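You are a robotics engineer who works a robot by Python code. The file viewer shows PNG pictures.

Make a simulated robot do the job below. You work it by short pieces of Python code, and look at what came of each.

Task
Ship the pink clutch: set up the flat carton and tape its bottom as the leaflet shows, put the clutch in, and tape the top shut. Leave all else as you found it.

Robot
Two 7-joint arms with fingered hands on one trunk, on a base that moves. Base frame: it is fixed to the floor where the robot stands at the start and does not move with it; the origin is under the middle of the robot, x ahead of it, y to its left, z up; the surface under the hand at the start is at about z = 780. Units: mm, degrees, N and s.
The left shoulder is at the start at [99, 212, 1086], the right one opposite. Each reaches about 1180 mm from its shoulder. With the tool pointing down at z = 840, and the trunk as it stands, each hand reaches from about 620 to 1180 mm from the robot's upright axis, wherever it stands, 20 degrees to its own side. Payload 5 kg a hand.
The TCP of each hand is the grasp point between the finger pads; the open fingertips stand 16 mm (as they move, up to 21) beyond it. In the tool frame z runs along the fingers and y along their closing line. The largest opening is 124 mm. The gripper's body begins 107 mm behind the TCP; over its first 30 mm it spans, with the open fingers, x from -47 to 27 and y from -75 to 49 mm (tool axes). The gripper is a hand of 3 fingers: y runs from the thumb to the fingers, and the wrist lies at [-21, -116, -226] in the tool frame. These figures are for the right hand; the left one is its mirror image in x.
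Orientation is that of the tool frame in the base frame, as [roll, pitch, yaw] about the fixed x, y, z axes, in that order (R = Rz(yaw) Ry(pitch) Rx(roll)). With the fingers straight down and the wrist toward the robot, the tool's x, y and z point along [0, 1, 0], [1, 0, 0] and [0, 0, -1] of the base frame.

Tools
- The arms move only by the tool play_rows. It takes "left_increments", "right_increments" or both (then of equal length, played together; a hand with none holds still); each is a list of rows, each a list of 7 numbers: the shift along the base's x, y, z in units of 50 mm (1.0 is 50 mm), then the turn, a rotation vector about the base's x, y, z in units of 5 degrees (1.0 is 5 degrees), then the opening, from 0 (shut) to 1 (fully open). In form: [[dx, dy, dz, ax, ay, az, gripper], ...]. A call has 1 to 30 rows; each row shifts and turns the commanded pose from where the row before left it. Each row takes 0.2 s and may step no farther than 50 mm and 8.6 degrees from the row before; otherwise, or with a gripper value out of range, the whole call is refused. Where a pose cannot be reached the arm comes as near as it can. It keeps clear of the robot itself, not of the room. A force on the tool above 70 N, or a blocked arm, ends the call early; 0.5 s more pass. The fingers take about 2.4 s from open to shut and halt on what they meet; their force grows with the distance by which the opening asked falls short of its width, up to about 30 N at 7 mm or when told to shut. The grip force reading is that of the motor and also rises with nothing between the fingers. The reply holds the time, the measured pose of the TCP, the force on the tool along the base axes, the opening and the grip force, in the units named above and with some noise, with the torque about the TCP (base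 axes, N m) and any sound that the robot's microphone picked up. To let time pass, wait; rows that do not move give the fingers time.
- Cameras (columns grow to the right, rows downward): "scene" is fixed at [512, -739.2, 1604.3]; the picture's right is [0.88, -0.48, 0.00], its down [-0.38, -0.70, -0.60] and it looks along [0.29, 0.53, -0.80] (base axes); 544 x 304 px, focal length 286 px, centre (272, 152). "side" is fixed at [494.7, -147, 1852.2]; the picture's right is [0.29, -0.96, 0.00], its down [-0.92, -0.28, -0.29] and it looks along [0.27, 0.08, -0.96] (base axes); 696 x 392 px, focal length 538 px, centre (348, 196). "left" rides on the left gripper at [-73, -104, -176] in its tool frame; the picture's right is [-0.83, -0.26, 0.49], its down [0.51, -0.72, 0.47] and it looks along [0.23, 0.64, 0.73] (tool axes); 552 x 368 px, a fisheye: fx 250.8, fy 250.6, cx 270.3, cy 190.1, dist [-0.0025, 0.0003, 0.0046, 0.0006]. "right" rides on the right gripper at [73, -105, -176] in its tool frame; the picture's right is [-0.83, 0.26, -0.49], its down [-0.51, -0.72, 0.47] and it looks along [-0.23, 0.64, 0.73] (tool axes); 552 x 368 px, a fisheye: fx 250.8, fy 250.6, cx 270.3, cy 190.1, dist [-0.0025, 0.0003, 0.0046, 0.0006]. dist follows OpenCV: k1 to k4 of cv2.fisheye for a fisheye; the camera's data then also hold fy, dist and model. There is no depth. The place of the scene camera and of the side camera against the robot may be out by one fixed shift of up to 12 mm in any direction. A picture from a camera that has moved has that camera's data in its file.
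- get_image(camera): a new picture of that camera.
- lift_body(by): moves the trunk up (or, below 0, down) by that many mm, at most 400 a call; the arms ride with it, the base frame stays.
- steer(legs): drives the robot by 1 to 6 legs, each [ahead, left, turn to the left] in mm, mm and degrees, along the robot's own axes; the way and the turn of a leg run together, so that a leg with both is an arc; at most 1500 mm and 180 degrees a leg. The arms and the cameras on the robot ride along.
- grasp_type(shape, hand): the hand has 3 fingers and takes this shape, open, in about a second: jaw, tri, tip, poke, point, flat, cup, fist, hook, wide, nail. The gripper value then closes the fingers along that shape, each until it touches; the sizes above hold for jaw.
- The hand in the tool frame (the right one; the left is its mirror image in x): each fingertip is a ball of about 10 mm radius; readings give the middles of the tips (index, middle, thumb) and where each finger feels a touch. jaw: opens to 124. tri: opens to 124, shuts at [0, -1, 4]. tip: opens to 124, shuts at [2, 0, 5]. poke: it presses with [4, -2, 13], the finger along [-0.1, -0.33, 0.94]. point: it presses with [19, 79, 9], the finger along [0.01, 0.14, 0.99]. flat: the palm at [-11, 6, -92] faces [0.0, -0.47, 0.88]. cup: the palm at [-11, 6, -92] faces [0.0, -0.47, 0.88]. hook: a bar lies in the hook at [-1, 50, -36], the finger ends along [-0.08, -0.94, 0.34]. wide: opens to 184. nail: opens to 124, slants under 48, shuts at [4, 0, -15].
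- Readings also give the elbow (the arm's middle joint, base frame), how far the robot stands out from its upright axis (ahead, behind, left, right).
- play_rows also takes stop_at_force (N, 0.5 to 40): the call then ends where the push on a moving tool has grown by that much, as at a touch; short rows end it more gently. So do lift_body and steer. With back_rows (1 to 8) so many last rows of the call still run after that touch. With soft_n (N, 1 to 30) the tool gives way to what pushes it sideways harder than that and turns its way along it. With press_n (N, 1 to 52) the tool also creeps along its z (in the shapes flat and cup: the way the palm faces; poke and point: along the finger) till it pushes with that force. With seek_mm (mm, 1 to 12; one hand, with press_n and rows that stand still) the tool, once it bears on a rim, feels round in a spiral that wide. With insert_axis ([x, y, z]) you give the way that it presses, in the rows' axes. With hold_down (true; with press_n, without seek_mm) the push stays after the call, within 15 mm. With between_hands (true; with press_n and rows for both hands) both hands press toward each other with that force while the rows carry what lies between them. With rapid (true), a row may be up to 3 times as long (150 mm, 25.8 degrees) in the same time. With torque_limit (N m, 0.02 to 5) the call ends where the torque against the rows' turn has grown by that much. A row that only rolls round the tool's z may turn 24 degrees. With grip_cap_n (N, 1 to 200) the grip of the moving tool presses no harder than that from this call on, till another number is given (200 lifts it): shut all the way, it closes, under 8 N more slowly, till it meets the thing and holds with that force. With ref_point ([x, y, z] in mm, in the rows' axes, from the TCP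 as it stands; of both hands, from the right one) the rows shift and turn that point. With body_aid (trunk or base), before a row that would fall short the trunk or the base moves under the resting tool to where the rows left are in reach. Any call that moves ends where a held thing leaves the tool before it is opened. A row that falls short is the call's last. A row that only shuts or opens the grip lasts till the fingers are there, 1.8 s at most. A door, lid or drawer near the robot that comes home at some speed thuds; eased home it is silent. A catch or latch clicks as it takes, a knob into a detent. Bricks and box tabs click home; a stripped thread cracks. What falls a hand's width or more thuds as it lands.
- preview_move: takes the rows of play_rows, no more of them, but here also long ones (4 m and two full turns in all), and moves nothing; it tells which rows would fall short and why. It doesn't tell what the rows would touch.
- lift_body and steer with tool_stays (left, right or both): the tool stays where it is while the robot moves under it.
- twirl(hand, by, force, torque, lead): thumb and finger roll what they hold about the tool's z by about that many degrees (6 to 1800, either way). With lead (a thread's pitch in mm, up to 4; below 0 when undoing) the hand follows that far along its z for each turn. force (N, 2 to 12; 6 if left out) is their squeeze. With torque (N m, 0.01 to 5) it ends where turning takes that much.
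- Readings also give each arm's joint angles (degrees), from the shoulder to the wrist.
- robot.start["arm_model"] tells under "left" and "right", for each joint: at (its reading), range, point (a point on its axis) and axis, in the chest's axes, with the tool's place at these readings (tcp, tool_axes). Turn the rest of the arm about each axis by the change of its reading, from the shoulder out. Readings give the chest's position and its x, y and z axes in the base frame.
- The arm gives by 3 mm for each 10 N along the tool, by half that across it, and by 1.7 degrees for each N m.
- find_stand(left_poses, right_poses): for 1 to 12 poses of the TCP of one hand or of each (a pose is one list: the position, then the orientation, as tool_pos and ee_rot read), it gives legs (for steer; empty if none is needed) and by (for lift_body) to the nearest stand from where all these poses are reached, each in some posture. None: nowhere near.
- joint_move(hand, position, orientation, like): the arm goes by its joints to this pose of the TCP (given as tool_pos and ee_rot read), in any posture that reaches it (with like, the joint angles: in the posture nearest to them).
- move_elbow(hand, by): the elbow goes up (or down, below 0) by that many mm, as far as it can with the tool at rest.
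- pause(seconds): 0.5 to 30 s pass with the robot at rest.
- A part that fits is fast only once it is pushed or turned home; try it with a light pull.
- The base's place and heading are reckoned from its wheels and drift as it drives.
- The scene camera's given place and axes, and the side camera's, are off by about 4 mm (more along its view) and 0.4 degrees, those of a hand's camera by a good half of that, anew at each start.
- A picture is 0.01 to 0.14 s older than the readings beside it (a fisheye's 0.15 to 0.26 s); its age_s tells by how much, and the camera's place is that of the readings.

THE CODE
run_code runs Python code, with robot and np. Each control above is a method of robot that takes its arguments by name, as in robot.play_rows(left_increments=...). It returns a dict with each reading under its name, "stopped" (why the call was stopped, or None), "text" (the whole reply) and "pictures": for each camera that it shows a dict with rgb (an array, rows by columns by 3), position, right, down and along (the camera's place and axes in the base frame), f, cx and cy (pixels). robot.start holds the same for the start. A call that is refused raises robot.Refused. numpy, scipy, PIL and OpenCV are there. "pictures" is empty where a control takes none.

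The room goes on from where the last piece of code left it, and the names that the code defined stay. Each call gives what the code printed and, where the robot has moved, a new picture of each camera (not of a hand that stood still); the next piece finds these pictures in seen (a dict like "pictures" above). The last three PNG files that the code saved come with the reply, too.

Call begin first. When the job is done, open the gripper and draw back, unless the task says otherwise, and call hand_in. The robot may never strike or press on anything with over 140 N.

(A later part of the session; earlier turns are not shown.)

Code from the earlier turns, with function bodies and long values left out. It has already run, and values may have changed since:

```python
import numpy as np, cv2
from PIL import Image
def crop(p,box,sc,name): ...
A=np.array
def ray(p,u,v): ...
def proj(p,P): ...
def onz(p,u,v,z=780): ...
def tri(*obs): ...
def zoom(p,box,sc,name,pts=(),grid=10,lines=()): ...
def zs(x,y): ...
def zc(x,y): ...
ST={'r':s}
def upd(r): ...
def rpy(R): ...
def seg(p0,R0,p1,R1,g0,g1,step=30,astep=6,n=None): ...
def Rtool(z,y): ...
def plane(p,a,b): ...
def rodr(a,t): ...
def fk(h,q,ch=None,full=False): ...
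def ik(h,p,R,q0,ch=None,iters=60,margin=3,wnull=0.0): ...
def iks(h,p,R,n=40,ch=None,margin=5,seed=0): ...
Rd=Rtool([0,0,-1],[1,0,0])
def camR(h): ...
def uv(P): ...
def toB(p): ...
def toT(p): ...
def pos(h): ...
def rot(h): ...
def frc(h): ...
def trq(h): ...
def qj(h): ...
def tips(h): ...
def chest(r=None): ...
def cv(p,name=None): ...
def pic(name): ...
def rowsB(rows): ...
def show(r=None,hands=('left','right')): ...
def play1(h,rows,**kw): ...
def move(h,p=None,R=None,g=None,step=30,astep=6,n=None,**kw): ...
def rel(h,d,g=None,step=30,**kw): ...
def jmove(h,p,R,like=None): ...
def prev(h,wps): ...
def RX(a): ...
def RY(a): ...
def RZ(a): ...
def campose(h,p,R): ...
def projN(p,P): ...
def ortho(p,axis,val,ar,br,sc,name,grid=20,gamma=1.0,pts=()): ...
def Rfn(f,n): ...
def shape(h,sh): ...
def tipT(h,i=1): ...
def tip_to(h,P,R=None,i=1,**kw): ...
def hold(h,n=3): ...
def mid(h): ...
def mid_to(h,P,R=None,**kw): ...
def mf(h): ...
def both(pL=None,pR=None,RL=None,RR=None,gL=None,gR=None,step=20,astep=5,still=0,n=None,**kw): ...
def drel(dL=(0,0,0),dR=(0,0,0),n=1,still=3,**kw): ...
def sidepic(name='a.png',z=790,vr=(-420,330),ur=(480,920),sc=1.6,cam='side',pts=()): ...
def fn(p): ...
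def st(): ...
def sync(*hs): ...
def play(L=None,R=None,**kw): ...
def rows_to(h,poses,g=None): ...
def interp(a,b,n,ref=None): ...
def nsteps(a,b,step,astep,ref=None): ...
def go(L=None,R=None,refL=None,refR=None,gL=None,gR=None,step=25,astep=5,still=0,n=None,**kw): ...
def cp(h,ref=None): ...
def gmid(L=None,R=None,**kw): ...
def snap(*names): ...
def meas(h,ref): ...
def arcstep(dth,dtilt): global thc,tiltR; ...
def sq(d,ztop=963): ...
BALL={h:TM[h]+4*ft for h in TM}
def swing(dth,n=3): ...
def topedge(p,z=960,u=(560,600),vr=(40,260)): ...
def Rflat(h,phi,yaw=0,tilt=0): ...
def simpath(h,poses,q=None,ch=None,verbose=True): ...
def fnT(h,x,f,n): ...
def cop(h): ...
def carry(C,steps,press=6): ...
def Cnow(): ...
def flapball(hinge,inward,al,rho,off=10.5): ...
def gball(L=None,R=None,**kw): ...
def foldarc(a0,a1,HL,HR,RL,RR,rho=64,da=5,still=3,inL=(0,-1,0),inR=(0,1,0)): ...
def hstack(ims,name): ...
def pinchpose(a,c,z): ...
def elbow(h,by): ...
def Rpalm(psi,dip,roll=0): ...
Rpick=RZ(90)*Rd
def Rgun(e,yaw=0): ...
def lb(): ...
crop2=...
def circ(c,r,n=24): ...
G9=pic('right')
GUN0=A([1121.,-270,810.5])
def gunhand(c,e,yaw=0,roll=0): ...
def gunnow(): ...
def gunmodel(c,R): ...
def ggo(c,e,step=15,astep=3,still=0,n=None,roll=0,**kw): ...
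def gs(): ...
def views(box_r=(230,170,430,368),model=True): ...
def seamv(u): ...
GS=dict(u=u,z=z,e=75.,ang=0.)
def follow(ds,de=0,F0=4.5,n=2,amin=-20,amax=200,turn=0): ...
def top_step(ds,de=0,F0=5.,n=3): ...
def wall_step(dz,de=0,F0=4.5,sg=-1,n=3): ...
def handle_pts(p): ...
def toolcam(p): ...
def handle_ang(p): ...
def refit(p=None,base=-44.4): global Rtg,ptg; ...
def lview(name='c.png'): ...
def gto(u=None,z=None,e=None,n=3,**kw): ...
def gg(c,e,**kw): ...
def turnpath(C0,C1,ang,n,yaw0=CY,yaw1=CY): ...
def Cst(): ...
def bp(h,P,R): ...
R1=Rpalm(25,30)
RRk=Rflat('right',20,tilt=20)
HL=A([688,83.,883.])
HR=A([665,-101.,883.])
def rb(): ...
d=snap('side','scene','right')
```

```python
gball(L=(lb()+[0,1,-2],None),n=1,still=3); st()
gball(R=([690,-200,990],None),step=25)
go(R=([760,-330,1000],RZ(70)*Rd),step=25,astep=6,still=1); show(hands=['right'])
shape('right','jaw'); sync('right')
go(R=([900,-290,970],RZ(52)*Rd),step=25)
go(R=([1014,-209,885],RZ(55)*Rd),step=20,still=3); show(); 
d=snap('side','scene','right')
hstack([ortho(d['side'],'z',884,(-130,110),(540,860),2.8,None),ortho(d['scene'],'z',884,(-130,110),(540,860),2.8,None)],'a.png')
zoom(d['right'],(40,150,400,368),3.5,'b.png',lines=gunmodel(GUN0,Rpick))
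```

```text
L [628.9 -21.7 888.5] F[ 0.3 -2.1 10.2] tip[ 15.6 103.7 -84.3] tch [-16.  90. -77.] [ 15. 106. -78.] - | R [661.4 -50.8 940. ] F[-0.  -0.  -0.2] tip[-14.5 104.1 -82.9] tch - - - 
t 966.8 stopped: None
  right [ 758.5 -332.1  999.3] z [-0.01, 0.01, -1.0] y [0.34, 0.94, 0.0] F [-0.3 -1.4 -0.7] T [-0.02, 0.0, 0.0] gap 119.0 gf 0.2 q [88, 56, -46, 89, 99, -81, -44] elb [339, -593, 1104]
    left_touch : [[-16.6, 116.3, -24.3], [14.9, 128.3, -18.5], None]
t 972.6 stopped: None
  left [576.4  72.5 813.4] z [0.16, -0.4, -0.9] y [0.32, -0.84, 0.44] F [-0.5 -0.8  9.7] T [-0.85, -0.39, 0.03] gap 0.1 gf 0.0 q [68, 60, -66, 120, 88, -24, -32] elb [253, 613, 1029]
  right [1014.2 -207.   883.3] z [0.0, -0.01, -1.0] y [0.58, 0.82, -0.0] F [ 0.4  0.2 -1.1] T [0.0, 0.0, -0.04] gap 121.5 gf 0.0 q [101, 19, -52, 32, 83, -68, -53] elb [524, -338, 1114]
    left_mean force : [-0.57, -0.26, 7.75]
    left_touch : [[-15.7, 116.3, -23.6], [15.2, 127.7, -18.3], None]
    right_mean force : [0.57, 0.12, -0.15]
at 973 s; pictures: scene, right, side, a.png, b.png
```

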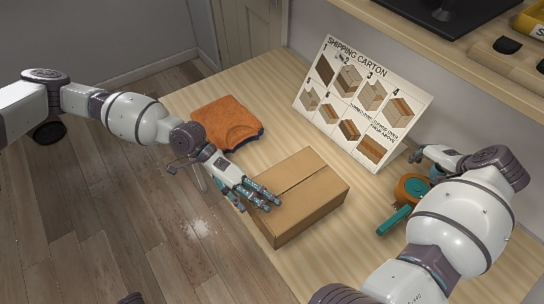

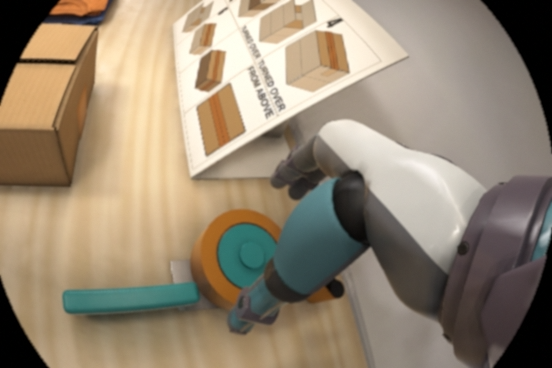

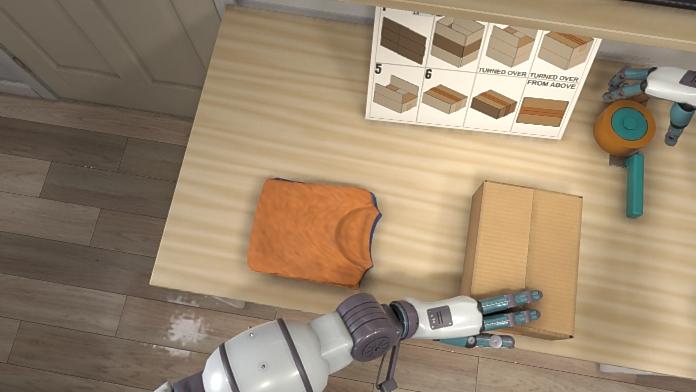

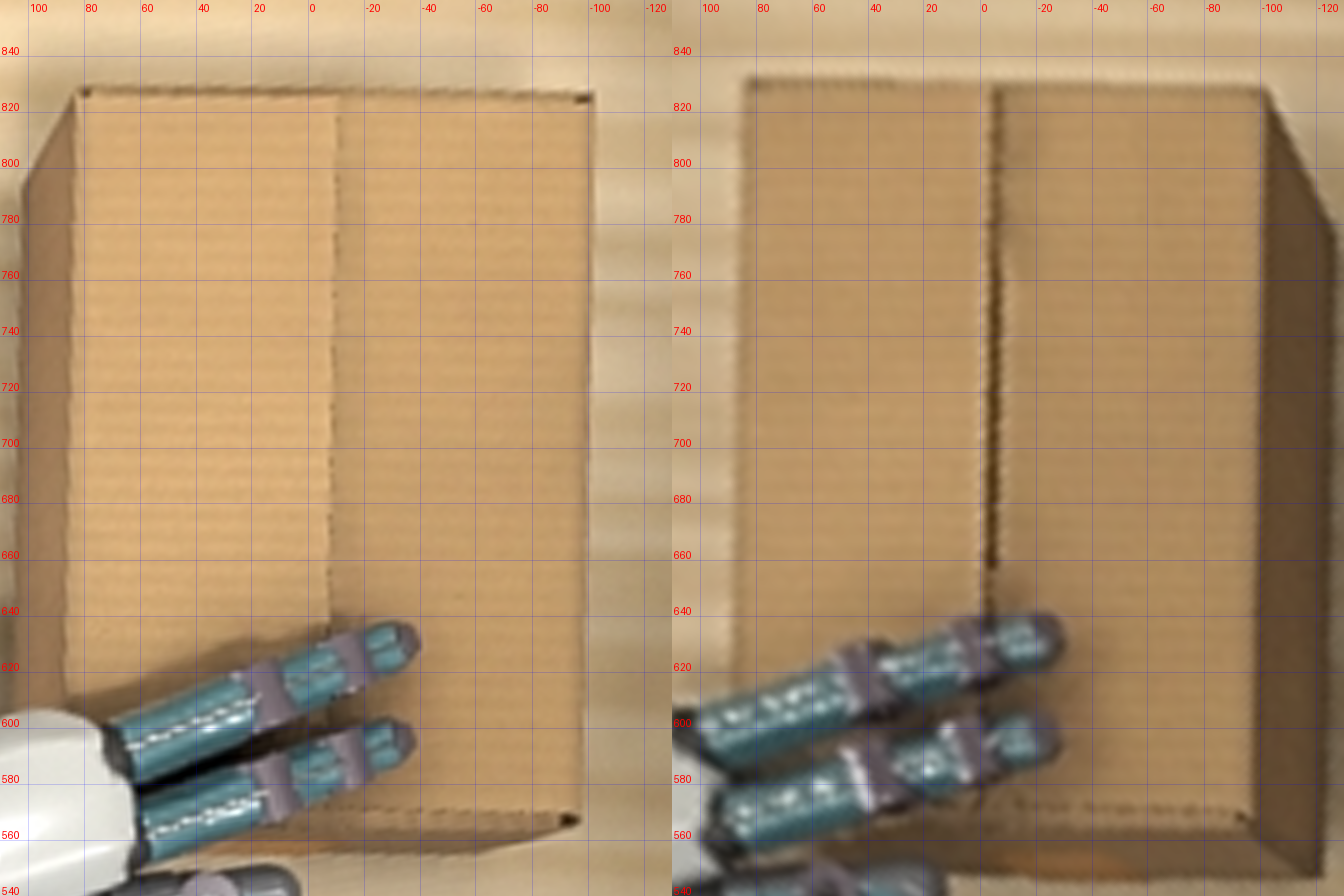

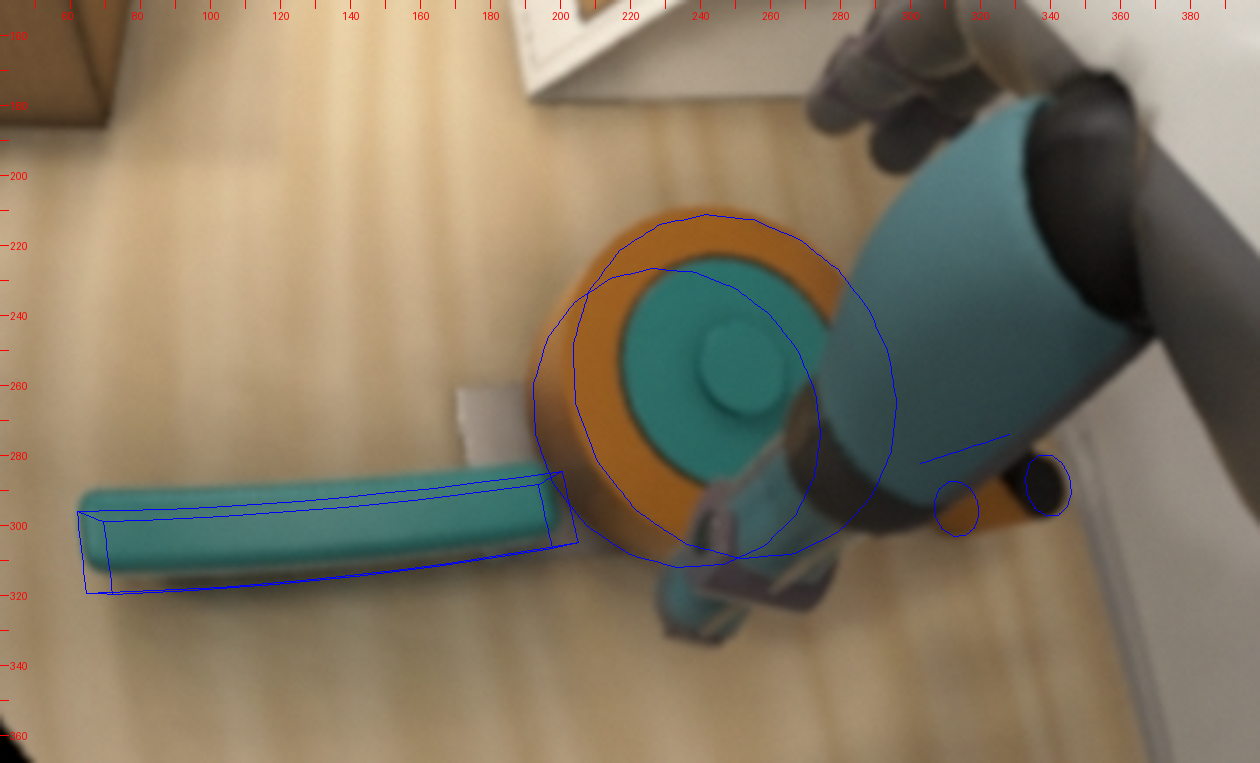

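```python
go(R=([1016,-209.5,850],None),step=10,still=2); print(pos('right'),mf('right'))
go(R=([1016,-209.5,817],None),step=6,still=3,stop_at_force=4); print(pos('right'),mf('right'),ST['r']['stopped'],ST['r'].get('right_touch'))
go(R=(None,None),gR=0.0,n=1,still=6,grip_cap_n=200); show()
GP1=(pos('right').copy(),rot('right'))
G10=pic('right'); print(handle_ang(G10),handle_ang(G9) if isinstance(G9,dict) and 'rgb' in G9 else type(G9))
go(R=(cp('right')+[0,0,30],None),step=6,still=3); show(hands=['right'])
G11=pic('right'); print(handle_ang(G11))
g9=G9 if 'rgb' in G9 else G9['right']
hstack([crop2(g9,(30,160,400,368),1.9),crop2(G11,(30,160,400,368),1.9)],'a.png')
Image.blend(crop2(g9,(30,160,400,368),3.5),crop2(G11,(30,160,400,368),3.5),0.5).save('b.png')
```

```text
[1015.1 -208.8  850.4] [0.3 0.1 0.2]
[1015.  -209.4  816.2] [0.  0.1 0.2] None None
t 978.1 stopped: None
  left [576.5  72.5 813.9] z [0.16, -0.41, -0.9] y [0.32, -0.84, 0.44] F [ 0.8 -0.6 10.2] T [-0.86, -0.35, -0.06] gap 0.0 gf 0.0 q [67, 61, -65, 120, 88, -24, -33] elb [251, 612, 1032]
  right [1015.  -209.5  816. ] z [0.0, -0.01, -1.0] y [0.58, 0.82, -0.0] F [-0.7  0.4  0.4] T [-0.02, 0.02, 0.0] gap 101.8 gf 29.6 q [100, 15, -50, 22, 83, -65, -61] elb [525, -304, 1099]
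    left_mean force : [-0.6, 0.04, 10.12]
    left_touch : [[-15.8, 115.5, -23.3], [14.8, 127.6, -17.5], None]
    right_mean force : [0.17, 0.27, -0.01]
    right_touch : [[9.4, 52.9, -18.5], [-13.6, 53.8, 5.3], [0.0, -51.5, 0.7]]
(np.float64(-43.81924264555529), np.float64(-33.98893404746922)) (np.float64(-44.40440162139369), np.float64(-34.726716954879194))
t 979.8 stopped: None
  right [1015.5 -209.3  845.1] z [0.0, -0.01, -1.0] y [0.58, 0.82, -0.0] F [-0.3  0.3 -4.3] T [0.03, -0.04, 0.02] gap 102.0 gf 29.4 q [100, 17, -52, 26, 84, -66, -58] elb [527, -319, 1110]
    left_mean force : [-1.31, 0.73, 10.11]
    left_touch : [[-15.7, 115.7, -23.2], [15.4, 128.3, -17.4], None]
    right_mean force : [0.08, 0.13, -3.99]
    right_touch : [[9.0, 53.1, -16.5], [-14.1, 54.0, 5.4], [-1.0, -52.3, 0.8]]
(np.float64(-44.86317929577324), np.float64(-35.50332912217683))
at 980 s; pictures: scene, right, side, a.png, b.png
```

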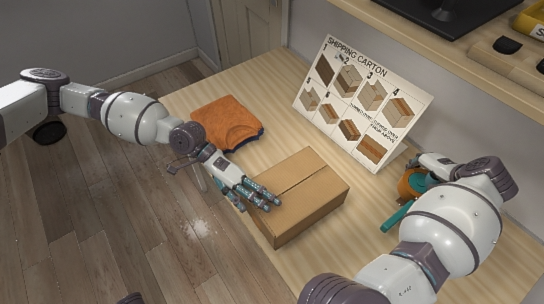

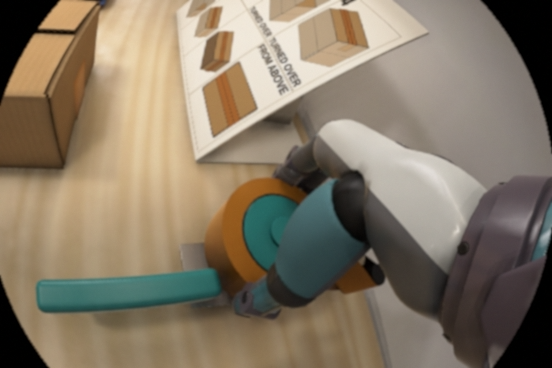

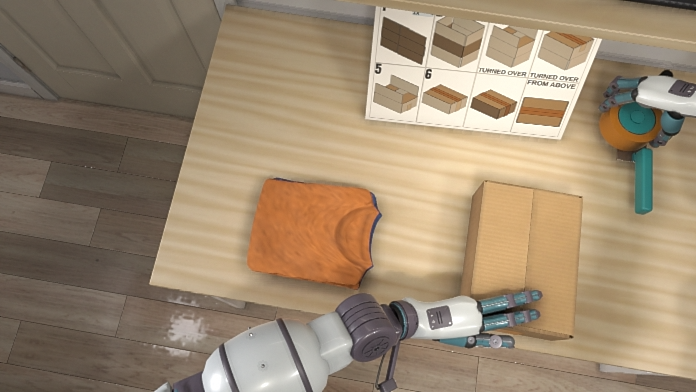

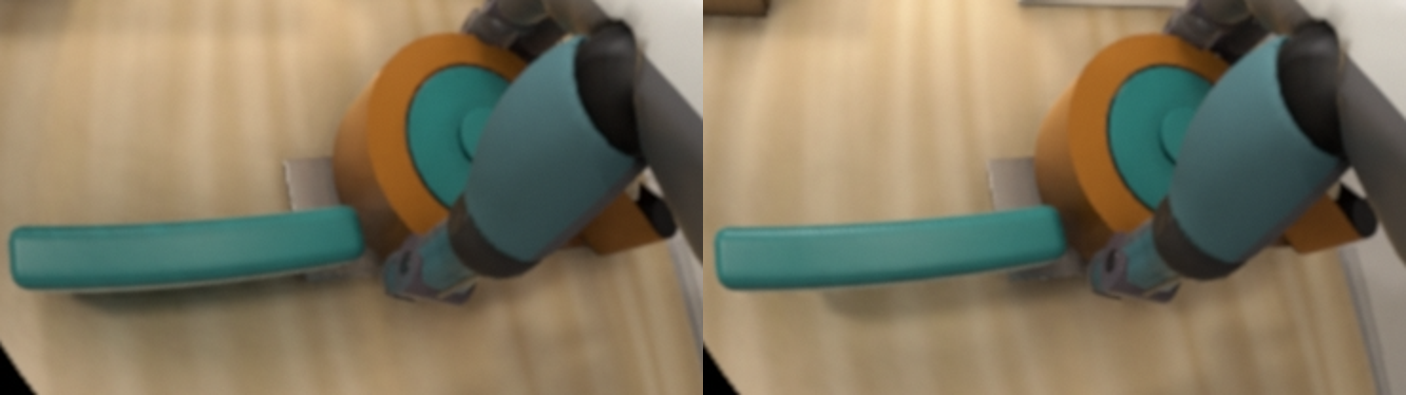

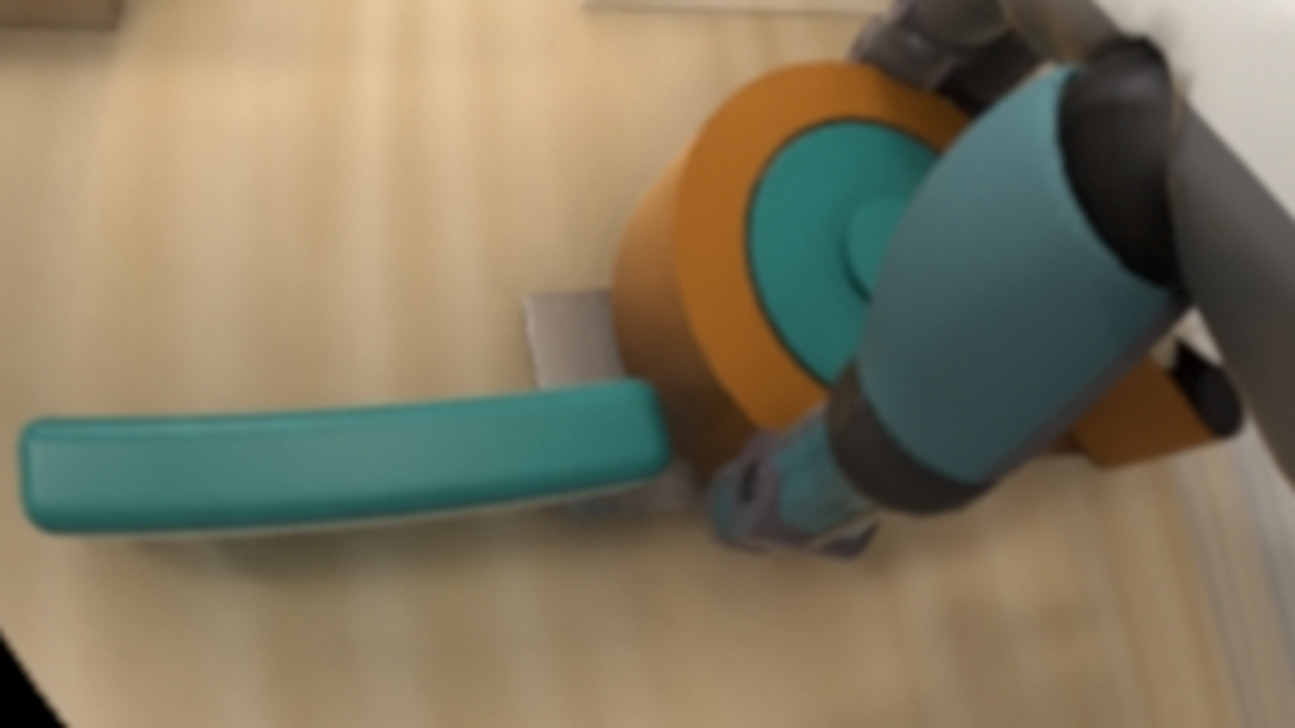

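```python
refit(G11)
YAW=-1.0
def seamv(u): return -9.3+(u-828)*np.tan(np.radians(YAW))+3
go(R=([985,-225,900],RZ(45)*Rd),step=15,astep=3)
go(R=([940,-300,960],RZ(40)*Rd),step=20,astep=4)
gg([860,-300,950],90,step=20,astep=4,still=2); gs()
elbow('right',-110); sync('right'); gs(); print(toT(ST['r']['right_elbow']))
path=[([870,-150,930],85),([860,-6,900],80),([841,-6,831],77),([841,-6,884],80),([829,-6,896],92),([700,-4,896],108),([565,-2,896],150),([552,-2,884],150),([552,-2,832],138),([552,-2,832],130),([525,-2,870],125)]
ps=[gunhand(c,e,YAW) for c,e in path]
o=simpath('right',ps)
for (p,R),(c,e) in zip(ps,path): print(c,e,'cam',campose('right',p,R)['position'].round(),'tips',(p+R.apply(A(ST['r']['right_fingertips']))).round().tolist())
```

```text
slip -0.5 {'u': np.float64(1125.1257357737154), 'z': np.float64(841.1014219329228), 'e': np.float64(179.89284087360767), 'ang': 174.1606216607422} [1125.1 -270.8  841.1]
roller [ 858.6 -300.8  950.3] e 90.0 F [-0.2  0.1  0.2] Troller [-0.07, -0.09, 0.04] | L [630.  -21.  888.1] [-0.6  0.7  9.2] q [81, 44, -33, 64, 113, -64, 55]  
roller [ 858.3 -301.   950.4] e 90.0 F [ 0.2 -1.   0.6] Troller [0.08, -0.06, -0.07] | L [630.  -21.5 889.7] [ 0.1 -0.7 10.1] q [75, 26, 3, 64, 81, -84, 58]  
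[ 412.3 -419.9  960.2]
r [ 941. -157. 1033.] q [ 73.  18.  -4.  71.  73. -77.  70.] e 0.0 elb [ 424. -353.  931.] wr [ 836. -381. 1092.]
r [940. -13. 996.] q [ 72.  10. -11.  73.  66. -72.  79.] e 0.0 elb [ 427. -284.  911.] wr [ 840. -237. 1064.]
r [926. -13. 923.] q [ 68.  10. -11.  71.  66. -70.  76.] e 0.0 elb [ 403. -282.  885.] wr [ 829. -237.  996.]
r [921. -13. 980.] q [ 69.  10. -11.  76.  65. -72.  79.] e 0.0 elb [ 409. -288.  893.] wr [ 821. -237. 1048.]
r [ 887.  -12. 1007.] q [ 64.  11.  -9.  86.  65. -67.  74.] e 0.0 elb [ 378. -294.  866.] wr [ 775. -236. 1053.]
r [ 725.  -10. 1019.] q [ 45.  14.  -7. 114.  64. -60.  69.] e 0.0 elb [ 243. -317.  792.] wr [ 605. -234. 1033.]
r [ 502.   -6. 1004.] q [ 15.  18.  -7. 132.  96. -35.   4.] e 0.0 elb [   7. -353.  775.] wr [ 401. -230.  937.]
r [489.  -6. 992.] q [ 13.  17.  -6. 133.  98. -36.   1.] e 0.0 elb [ -12. -348.  777.] wr [ 388. -230.  925.]
r [512.  -7. 951.] q [ 14.  21.  -9. 129.  90. -33.  16.] e 0.1 elb [  -1. -372.  783.] wr [ 400. -231.  905.]
r [529.  -7. 955.] q [ 17.  23. -10. 130.  80. -33.  35.] e 0.1 elb [  23. -393.  788.] wr [ 412. -231.  925.]
r [513.  -7. 995.] q [ 17.  24.  -9. 137.  69. -38.  53.] e 0.1 elb [  28. -400.  790.] wr [ 394. -231.  975.]
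[870, -150, 930] 85 cam [ 906. -332. 1157.] tips [[992.0, -153.0, 1000.0], [977.0, -152.0, 981.0], [896.0, -151.0, 1070.0]]
[860, -6, 900] 80 cam [ 915. -188. 1123.] tips [[988.0, -9.0, 959.0], [971.0, -8.0, 942.0], [898.0, -8.0, 1037.0]]
[841, -6, 831] 77 cam [ 908. -189. 1050.] tips [[972.0, -9.0, 883.0], [954.0, -8.0, 867.0], [886.0, -8.0, 966.0]]
[841, -6, 884] 80 cam [ 896. -188. 1107.] tips [[969.0, -9.0, 943.0], [952.0, -8.0, 926.0], [879.0, -8.0, 1021.0]]
[829, -6, 896] 92 cam [ 837. -188. 1126.] tips [[942.0, -9.0, 980.0], [929.0, -8.0, 960.0], [838.0, -7.0, 1038.0]]
[700, -4, 896] 108 cam [ 644. -184. 1120.] tips [[785.0, -6.0, 1008.0], [779.0, -6.0, 985.0], [669.0, -4.0, 1035.0]]
[565, -2, 896] 150 cam [ 373. -180. 1027.] tips [[554.0, -3.0, 1036.0], [564.0, -2.0, 1015.0], [449.0, -1.0, 978.0]]
[552, -2, 884] 150 cam [ 360. -180. 1015.] tips [[541.0, -3.0, 1024.0], [551.0, -2.0, 1003.0], [436.0, -1.0, 966.0]]
[552, -2, 832] 138 cam [ 391. -181.  999.] tips [[570.0, -3.0, 971.0], [576.0, -3.0, 949.0], [456.0, -1.0, 937.0]]
[552, -2, 832] 130 cam [ 416. -181. 1020.] tips [[589.0, -4.0, 968.0], [592.0, -3.0, 944.0], [472.0, -2.0, 949.0]]
[525, -2, 870] 125 cam [ 406. -181. 1069.] tips [[574.0, -4.0, 1002.0], [574.0, -3.0, 978.0], [455.0, -2.0, 993.0]]
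at 992 s; pictures: scene, right, left, side
```

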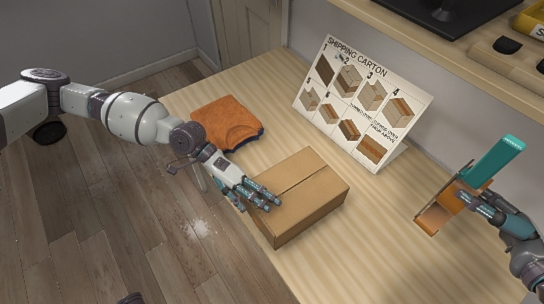

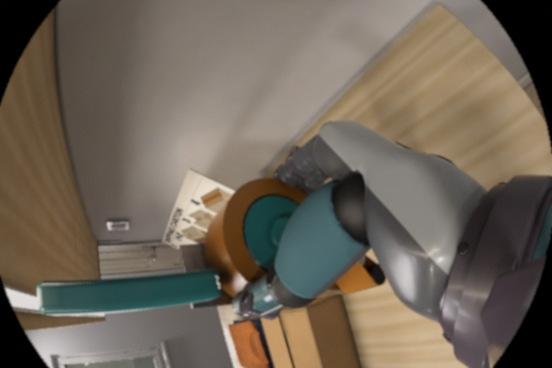

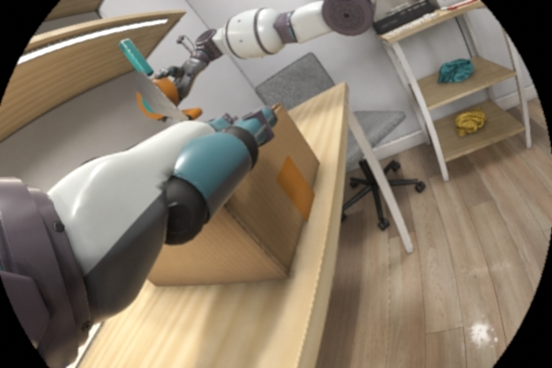

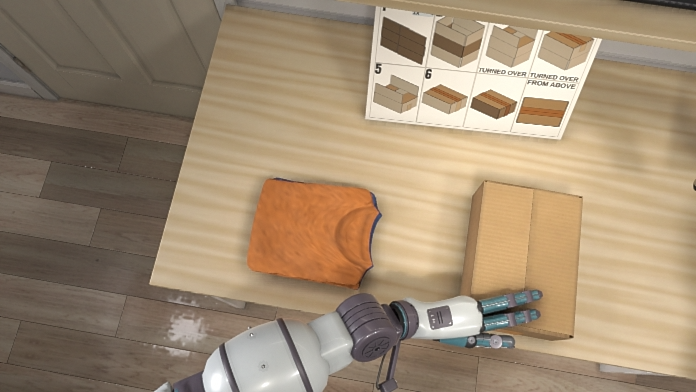

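```python
ggo([872,-170,915],85,step=20,astep=3); 
ggo([858,seamv(828),900],80,step=15,still=2); gs()
GS.update(u=853,z=832,e=76)
ggo([853,seamv(853),832],76,step=10,still=3); gs(); refit()
d=views()
hstack([ortho(d['side'],'z',884,(-130,110),(740,1040),2.5,None),crop2(d['scene'],(270,100,420,250),5)],'c.png')
```

```text
roller [859.3  -6.9 899.8] e 80.4 F [-0.1  0.4  0.2] Troller [-0.12, -0.04, 0.07] | L [630.4 -22.  890. ] [-0.2 -0.7 10.6] q [72, 12, -14, 73, 69, -69, 79]  
roller [854.7  -5.4 831.1] e 76.3 F [ 0.1  0.3 -0. ] Troller [-0.07, -0.0, 0.02] | L [630.3 -21.6 889.7] [ 0.1 -1.5 10.6] q [70, 13, -17, 67, 72, -67, 77]  
slip -0.0 {'u': np.float64(852.3478887633489), 'z': np.float64(832.6230755750747), 'e': np.float64(75.58246454237434), 'ang': 174.1606216607422} [852.3  -6.7 832.6]
at 1000 s; pictures: scene, right, left, side, a.png, b.png, c.png
```

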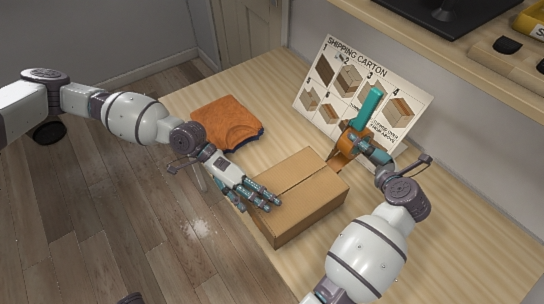

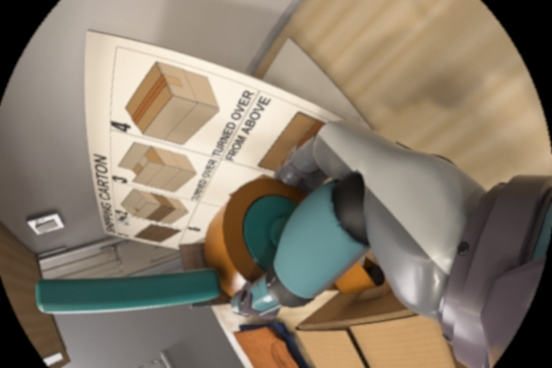

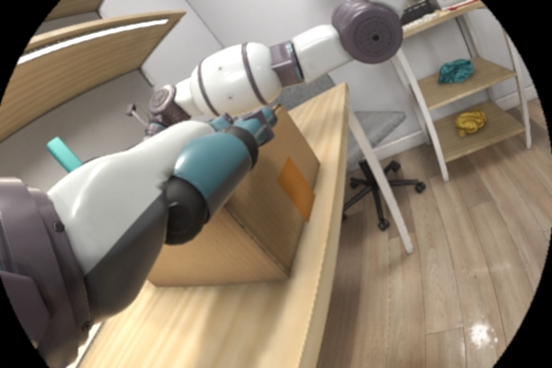

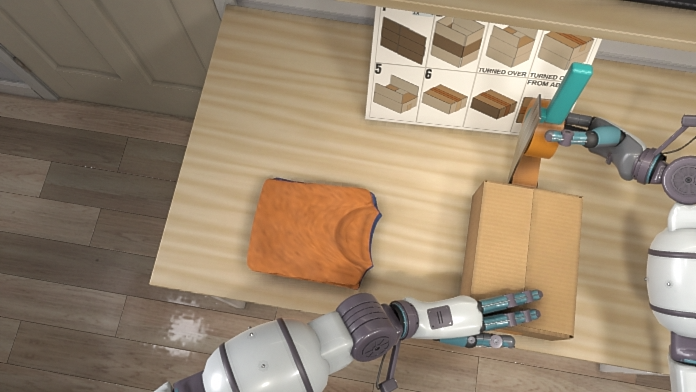

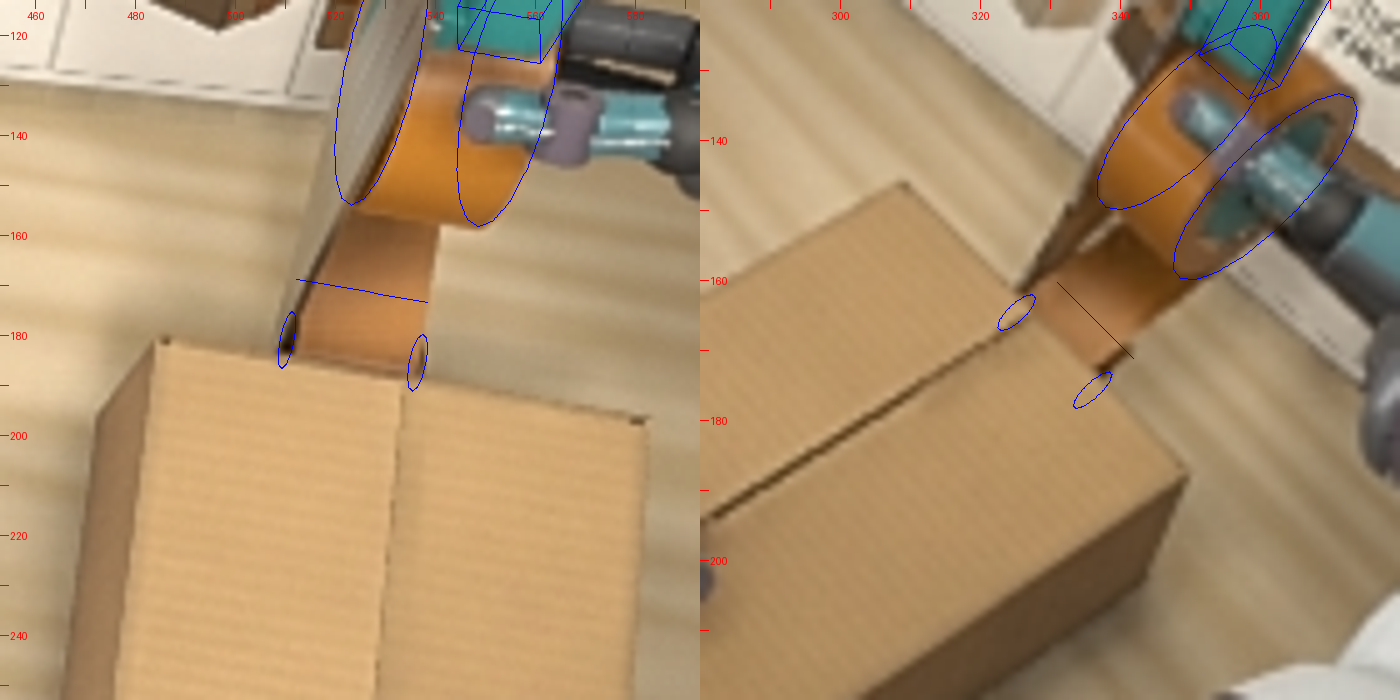

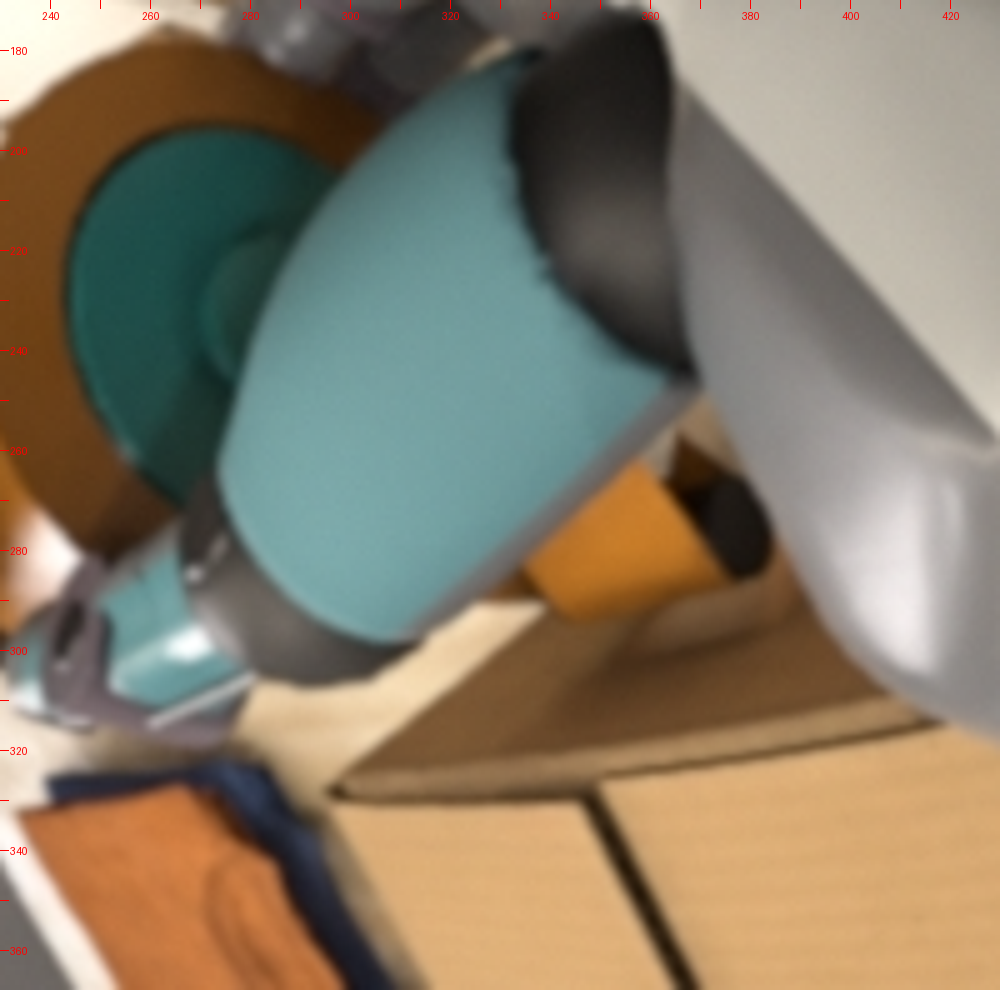

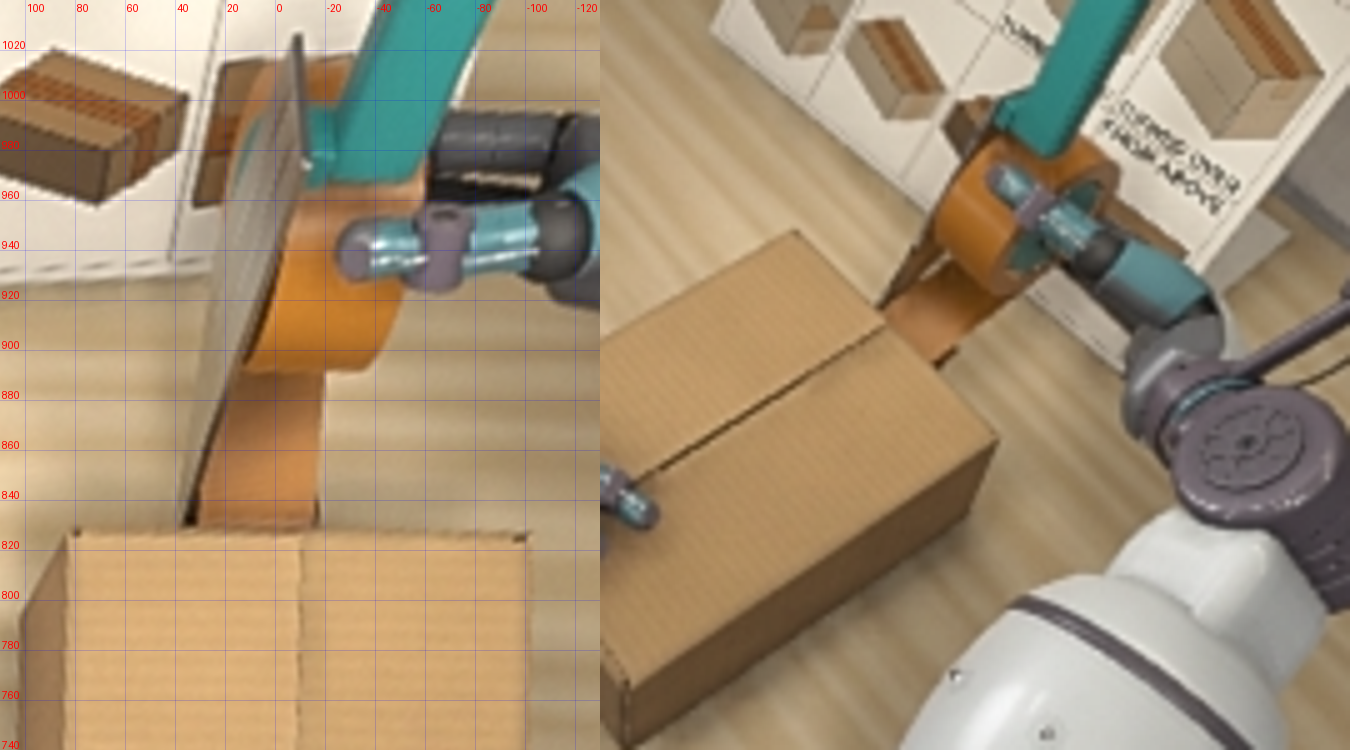

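```python
def seamv(u): return -9.3+(u-828)*np.tan(np.radians(YAW))+1.5
gto(u=845,z=832,e=76)
for k in range(10):
    F=gto(u=GS['u']-(2 if k<2 else 1.5),n=1)
    if F[0]>4.2: break
GS['ang']=0
for k in range(6):
    F=wall_step(7,0.6,4.5,sg=1)
    if np.linalg.norm(F)>10: break
d=views()
```

```text
roller [846.1  -7.6 831.4] e 75.8 F [-0.3 -0.1 -0. ] Troller [-0.02, -0.07, -0.02] | L [630.4 -22.  889.5] [ 0.7 -1.8 10.5] q [69, 13, -17, 69, 71, -67, 78]  
roller [844.1  -7.8 831.6] e 76.2 F [ 0.1 -0.   0. ] Troller [-0.03, 0.0, 0.01] | L [630.4 -21.8 889.7] [ 0.5 -0.9 10.5] q [69, 13, -17, 70, 71, -67, 78]  
roller [843.9  -7.6 831.2] e 76.5 F [ 2.6 -0.3  0.3] Troller [-0.01, 0.01, 0.01] | L [630.4 -21.6 889.6] [-0.2 -0.7 10.3] q [69, 13, -17, 70, 71, -66, 77]  
roller [843.2  -7.8 829.9] e 76.8 F [ 4.  -0.2 -0.3] Troller [-0.06, -0.03, 0.07] | L [629.7 -21.3 892.3] [-0.7 -0.4 11. ] q [69, 13, -17, 71, 71, -66, 77]  {'heard': 'rip'}
roller [842.7  -6.1 830.5] e 77.1 F [ 5.6 -0.4  0.6] Troller [-0.02, -0.11, 0.06] | L [629.  -22.  889.6] [-0.4 -0.2 10.4] q [68, 13, -16, 71, 71, -66, 77]  
roller [842.9  -7.3 836.6] e 77.5 F [ 4.6  0.2 -0.5] Troller [-0.07, -0.13, 0.09] | L [629.4 -22.5 889.1] [-0.3 -0.1  9.8] q [68, 13, -16, 72, 71, -66, 77]  {'heard': 'snap, rip'}
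roller [841.9  -6.3 843.8] e 78.0 F [ 5.6  0.3 -0.5] Troller [-0.05, -0.04, 0.09] | L [629.4 -22.2 889.4] [-1.1 -0.1 10.4] q [68, 14, -16, 73, 71, -66, 78]  
roller [843.9  -6.7 852.3] e 79.1 F [ 5.  -0.2 -0.1] Troller [-0.04, -0.07, 0.07] | L [629.3 -22.3 889.5] [-0.6 -0.1 10.5] q [69, 14, -16, 74, 71, -66, 78]  {'heard': 'rip'}
roller [843.3  -7.9 856.3] e 79.4 F [ 4.9 -0.2 -0.2] Troller [-0.0, 0.0, 0.02] | L [629.4 -22.4 889.4] [-0.6 -0.4 10.4] q [69, 14, -16, 74, 70, -66, 79]  
roller [843.4  -5.7 863.8] e 79.8 F [ 4.6 -0.2 -0.1] Troller [-0.02, -0.02, 0.02] | L [629.2 -22.4 889.5] [-1.  -0.4 10.1] q [69, 14, -16, 75, 70, -66, 79]  
roller [843.3  -5.8 871.8] e 80.4 F [ 4.7 -0.  -0.7] Troller [-0.05, -0.0, 0.04] | L [629.3 -22.3 889.5] [-0.8 -0.4 10.6] q [69, 14, -16, 76, 70, -66, 79]  {'heard': 'rip'}
at 1014 s; pictures: scene, right, left, side, a.png, b.png
```

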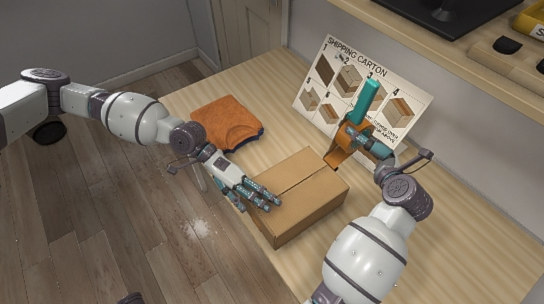

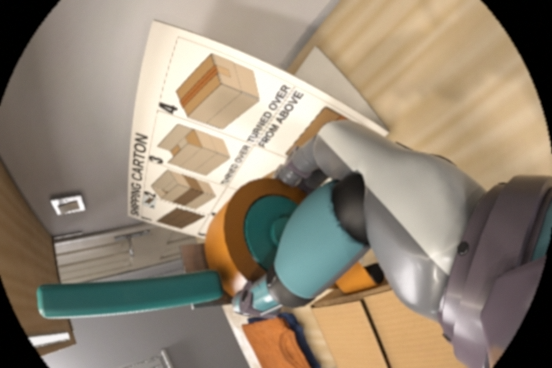

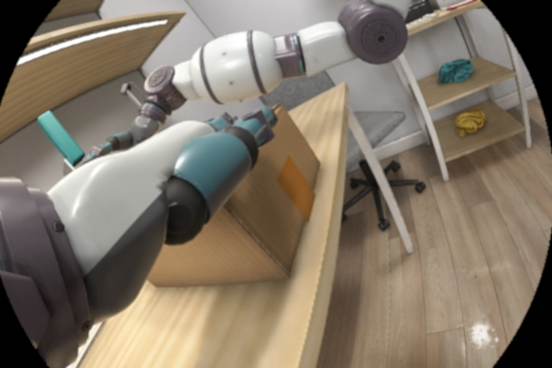

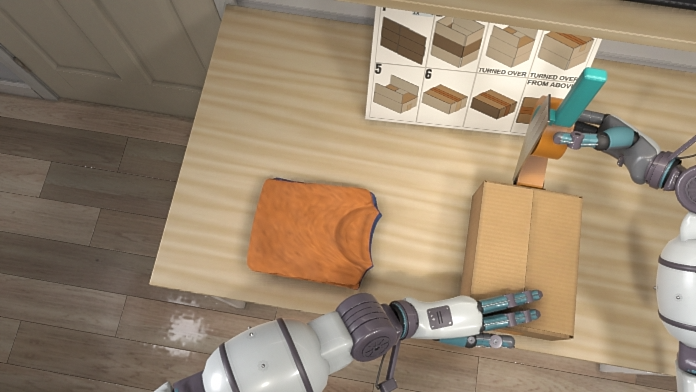

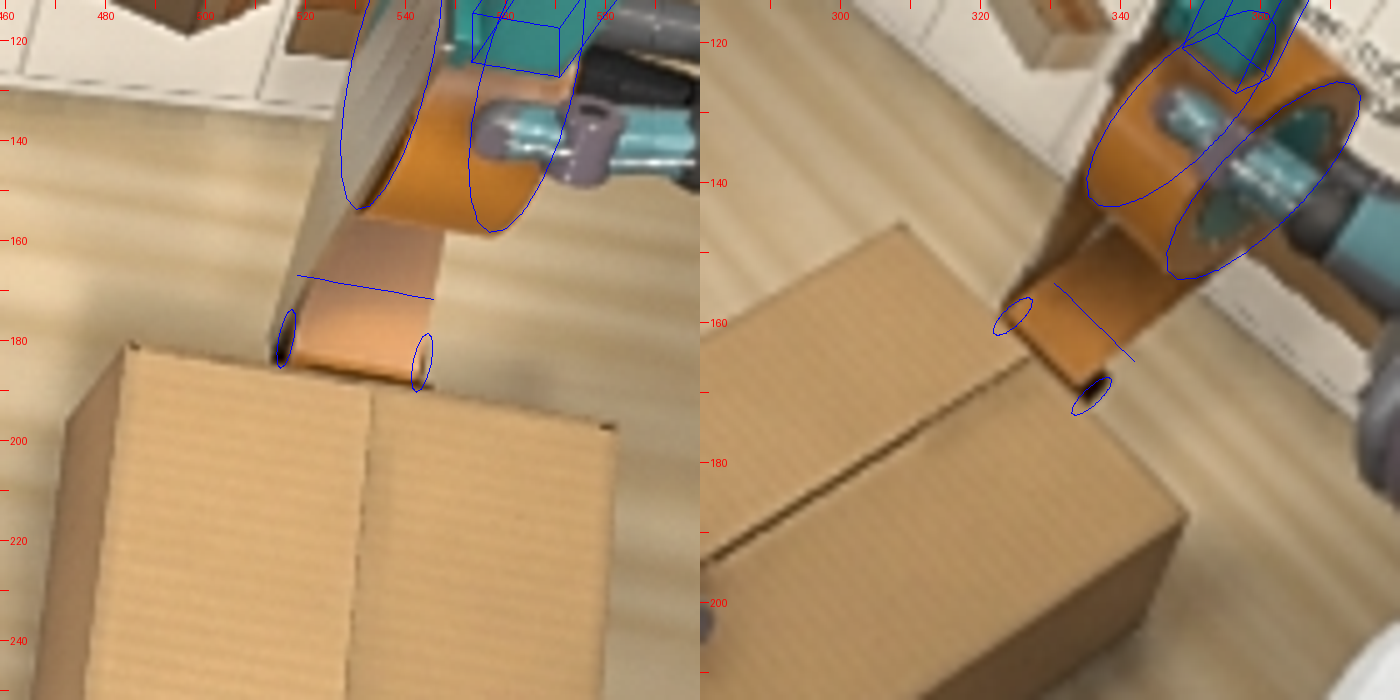

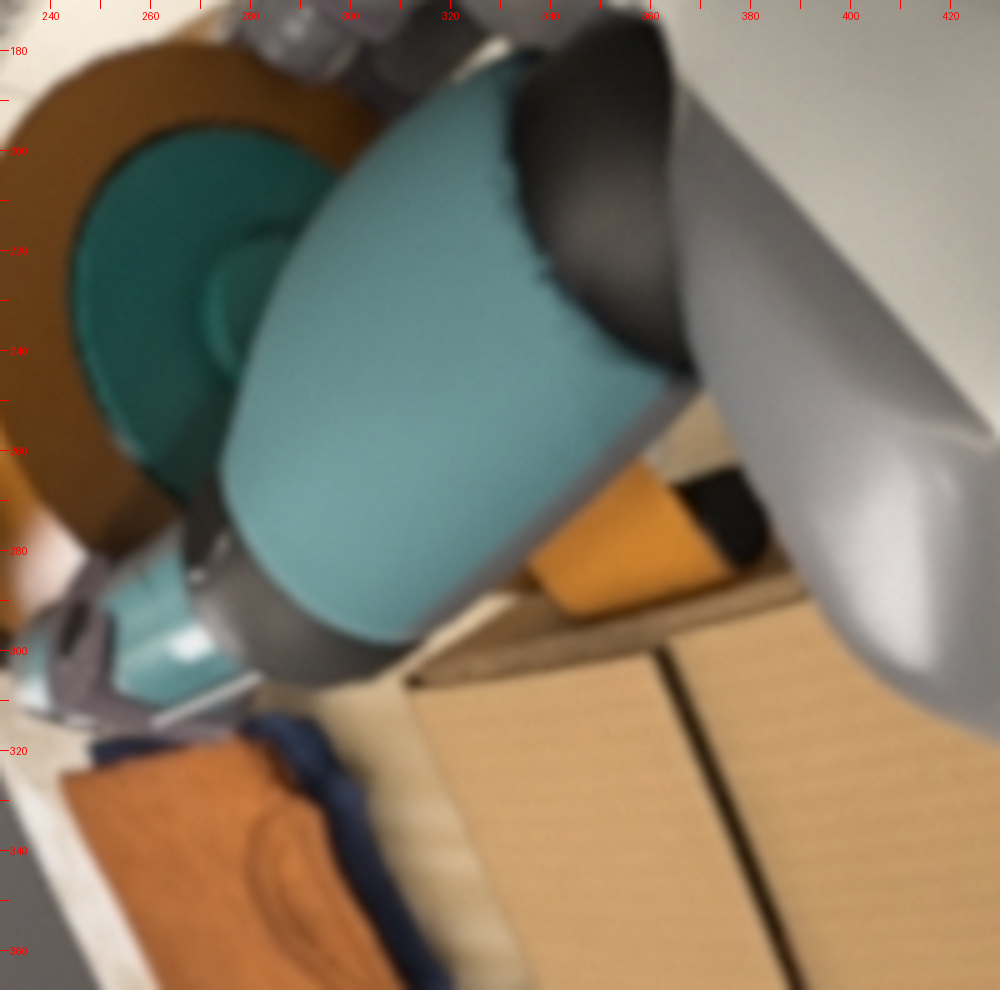

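```python
GS['ang']=0
for k in range(16):
    F=follow(3.0,0.8,4.5,n=2,amin=-10,amax=100)
    if np.linalg.norm(F)>10 or GS['u']<815: break
d=views()
```

```text
ang -9 roller [843.6  -5.4 875.3] e 81.3 F [ 4.2 -0.3 -0.7] Troller [0.0, 0.08, 0.02] | L [628.9 -22.2 890. ] [-0.9  0.  10.7] q [69, 14, -16, 76, 70, -66, 79]  
ang -10 roller [843.3  -7.  878.2] e 81.7 F [ 2.6 -0.   0. ] Troller [-0.01, -0.05, 0.03] | L [629.  -22.5 889.2] [-0.5 -0.8 10.6] q [69, 14, -16, 77, 70, -66, 79]  
ang 0 roller [842.7  -6.9 880.2] e 82.9 F [ 3.4 -0.2 -0.1] Troller [-0.0, -0.06, 0.02] | L [629.1 -22.1 889.5] [-1.   0.2 10.3] q [68, 14, -16, 78, 70, -66, 79]  
ang -2 roller [841.9  -6.7 883.9] e 83.5 F [ 4.4 -0.2 -0.1] Troller [-0.05, -0.08, 0.03] | L [629.1 -22.5 889.7] [-0.2 -0.7 11. ] q [68, 14, -16, 78, 70, -66, 78]  
ang -2 roller [840.2  -5.8 888.6] e 83.9 F [2.4 0.2 2.6] Troller [-0.09, 0.08, 0.08] | L [629.2 -22.3 889.4] [-0.1  0.1 10.4] q [68, 14, -16, 79, 70, -66, 79]  {'heard': 'rip'}
ang 48 roller [837.7  -6.3 891. ] e 84.4 F [2.6 0.4 5.1] Troller [-0.1, 0.06, 0.01] | L [629.2 -22.4 889. ] [-0.3 -0.5  9.7] q [68, 14, -16, 80, 70, -66, 79]  
ang 63 roller [835.7  -6.3 892.7] e 85.2 F [ 4.  -0.1  6.6] Troller [-0.04, -0.09, -0.01] | L [629.1 -22.2 889.4] [ 0.1 -0.  10.3] q [67, 15, -15, 81, 70, -65, 79]  
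ang 59 roller [832.5  -6.  894.8] e 86.3 F [ 2.6 -0.1  2.5] Troller [-0.02, -0.06, 0.06] | L [629.3 -22.3 889.4] [-0.6 -0.1 10.1] q [67, 15, -15, 82, 69, -65, 79]  
ang 44 roller [832.5  -6.1 895.7] e 87.6 F [ 4.5 -0.1  1.8] Troller [-0.1, -0.09, 0.01] | L [629.2 -22.5 889.2] [-0.4 -0.3 10.3] q [66, 15, -15, 83, 70, -64, 78]  
ang 22 roller [828.9  -5.3 898.7] e 87.6 F [1.4 0.2 1.6] Troller [-0.06, 0.12, 0.0] | L [629.  -22.4 889.4] [-0.1 -0.3 10.1] q [66, 15, -15, 84, 69, -65, 78]  
ang 47 roller [825.1  -5.6 900.3] e 88.4 F [0.3 0.1 3.6] Troller [-0.0, -0.06, -0.0] | L [629.2 -22.4 889. ] [ 0.  -0.8 10. ] q [66, 15, -15, 85, 69, -64, 78]  
ang 85 roller [822.2  -5.8 902.1] e 89.0 F [-0.1 -0.1  3.7] Troller [-0.02, -0.02, -0.03] | L [629.2 -22.2 889.3] [ 0.2 -0.5  9.8] q [65, 15, -15, 86, 69, -64, 78]  
ang 91 roller [819.   -4.7 900.1] e 89.6 F [-0.1  0.3  4.2] Troller [-0.08, -0.02, 0.05] | L [628.9 -22.2 889.9] [ 0.1 -1.1 10.3] q [65, 15, -15, 87, 69, -64, 78]  
ang 92 roller [816.   -4.2 899.6] e 90.4 F [ 0.3 -0.1  4.2] Troller [0.02, -0.08, -0.05] | L [629.1 -22.5 889.2] [ 0.  -0.6  9.9] q [64, 16, -15, 88, 69, -63, 78]  
ang 86 roller [813.7  -4.9 899.5] e 91.4 F [0.6 0.4 3.3] Troller [-0.07, -0.05, -0.01] | L [629.1 -22.4 888.9] [-0.  -0.   9.3] q [63, 16, -15, 89, 68, -63, 78]
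at 1034 s; pictures: scene, right, side, a.png, b.png
```

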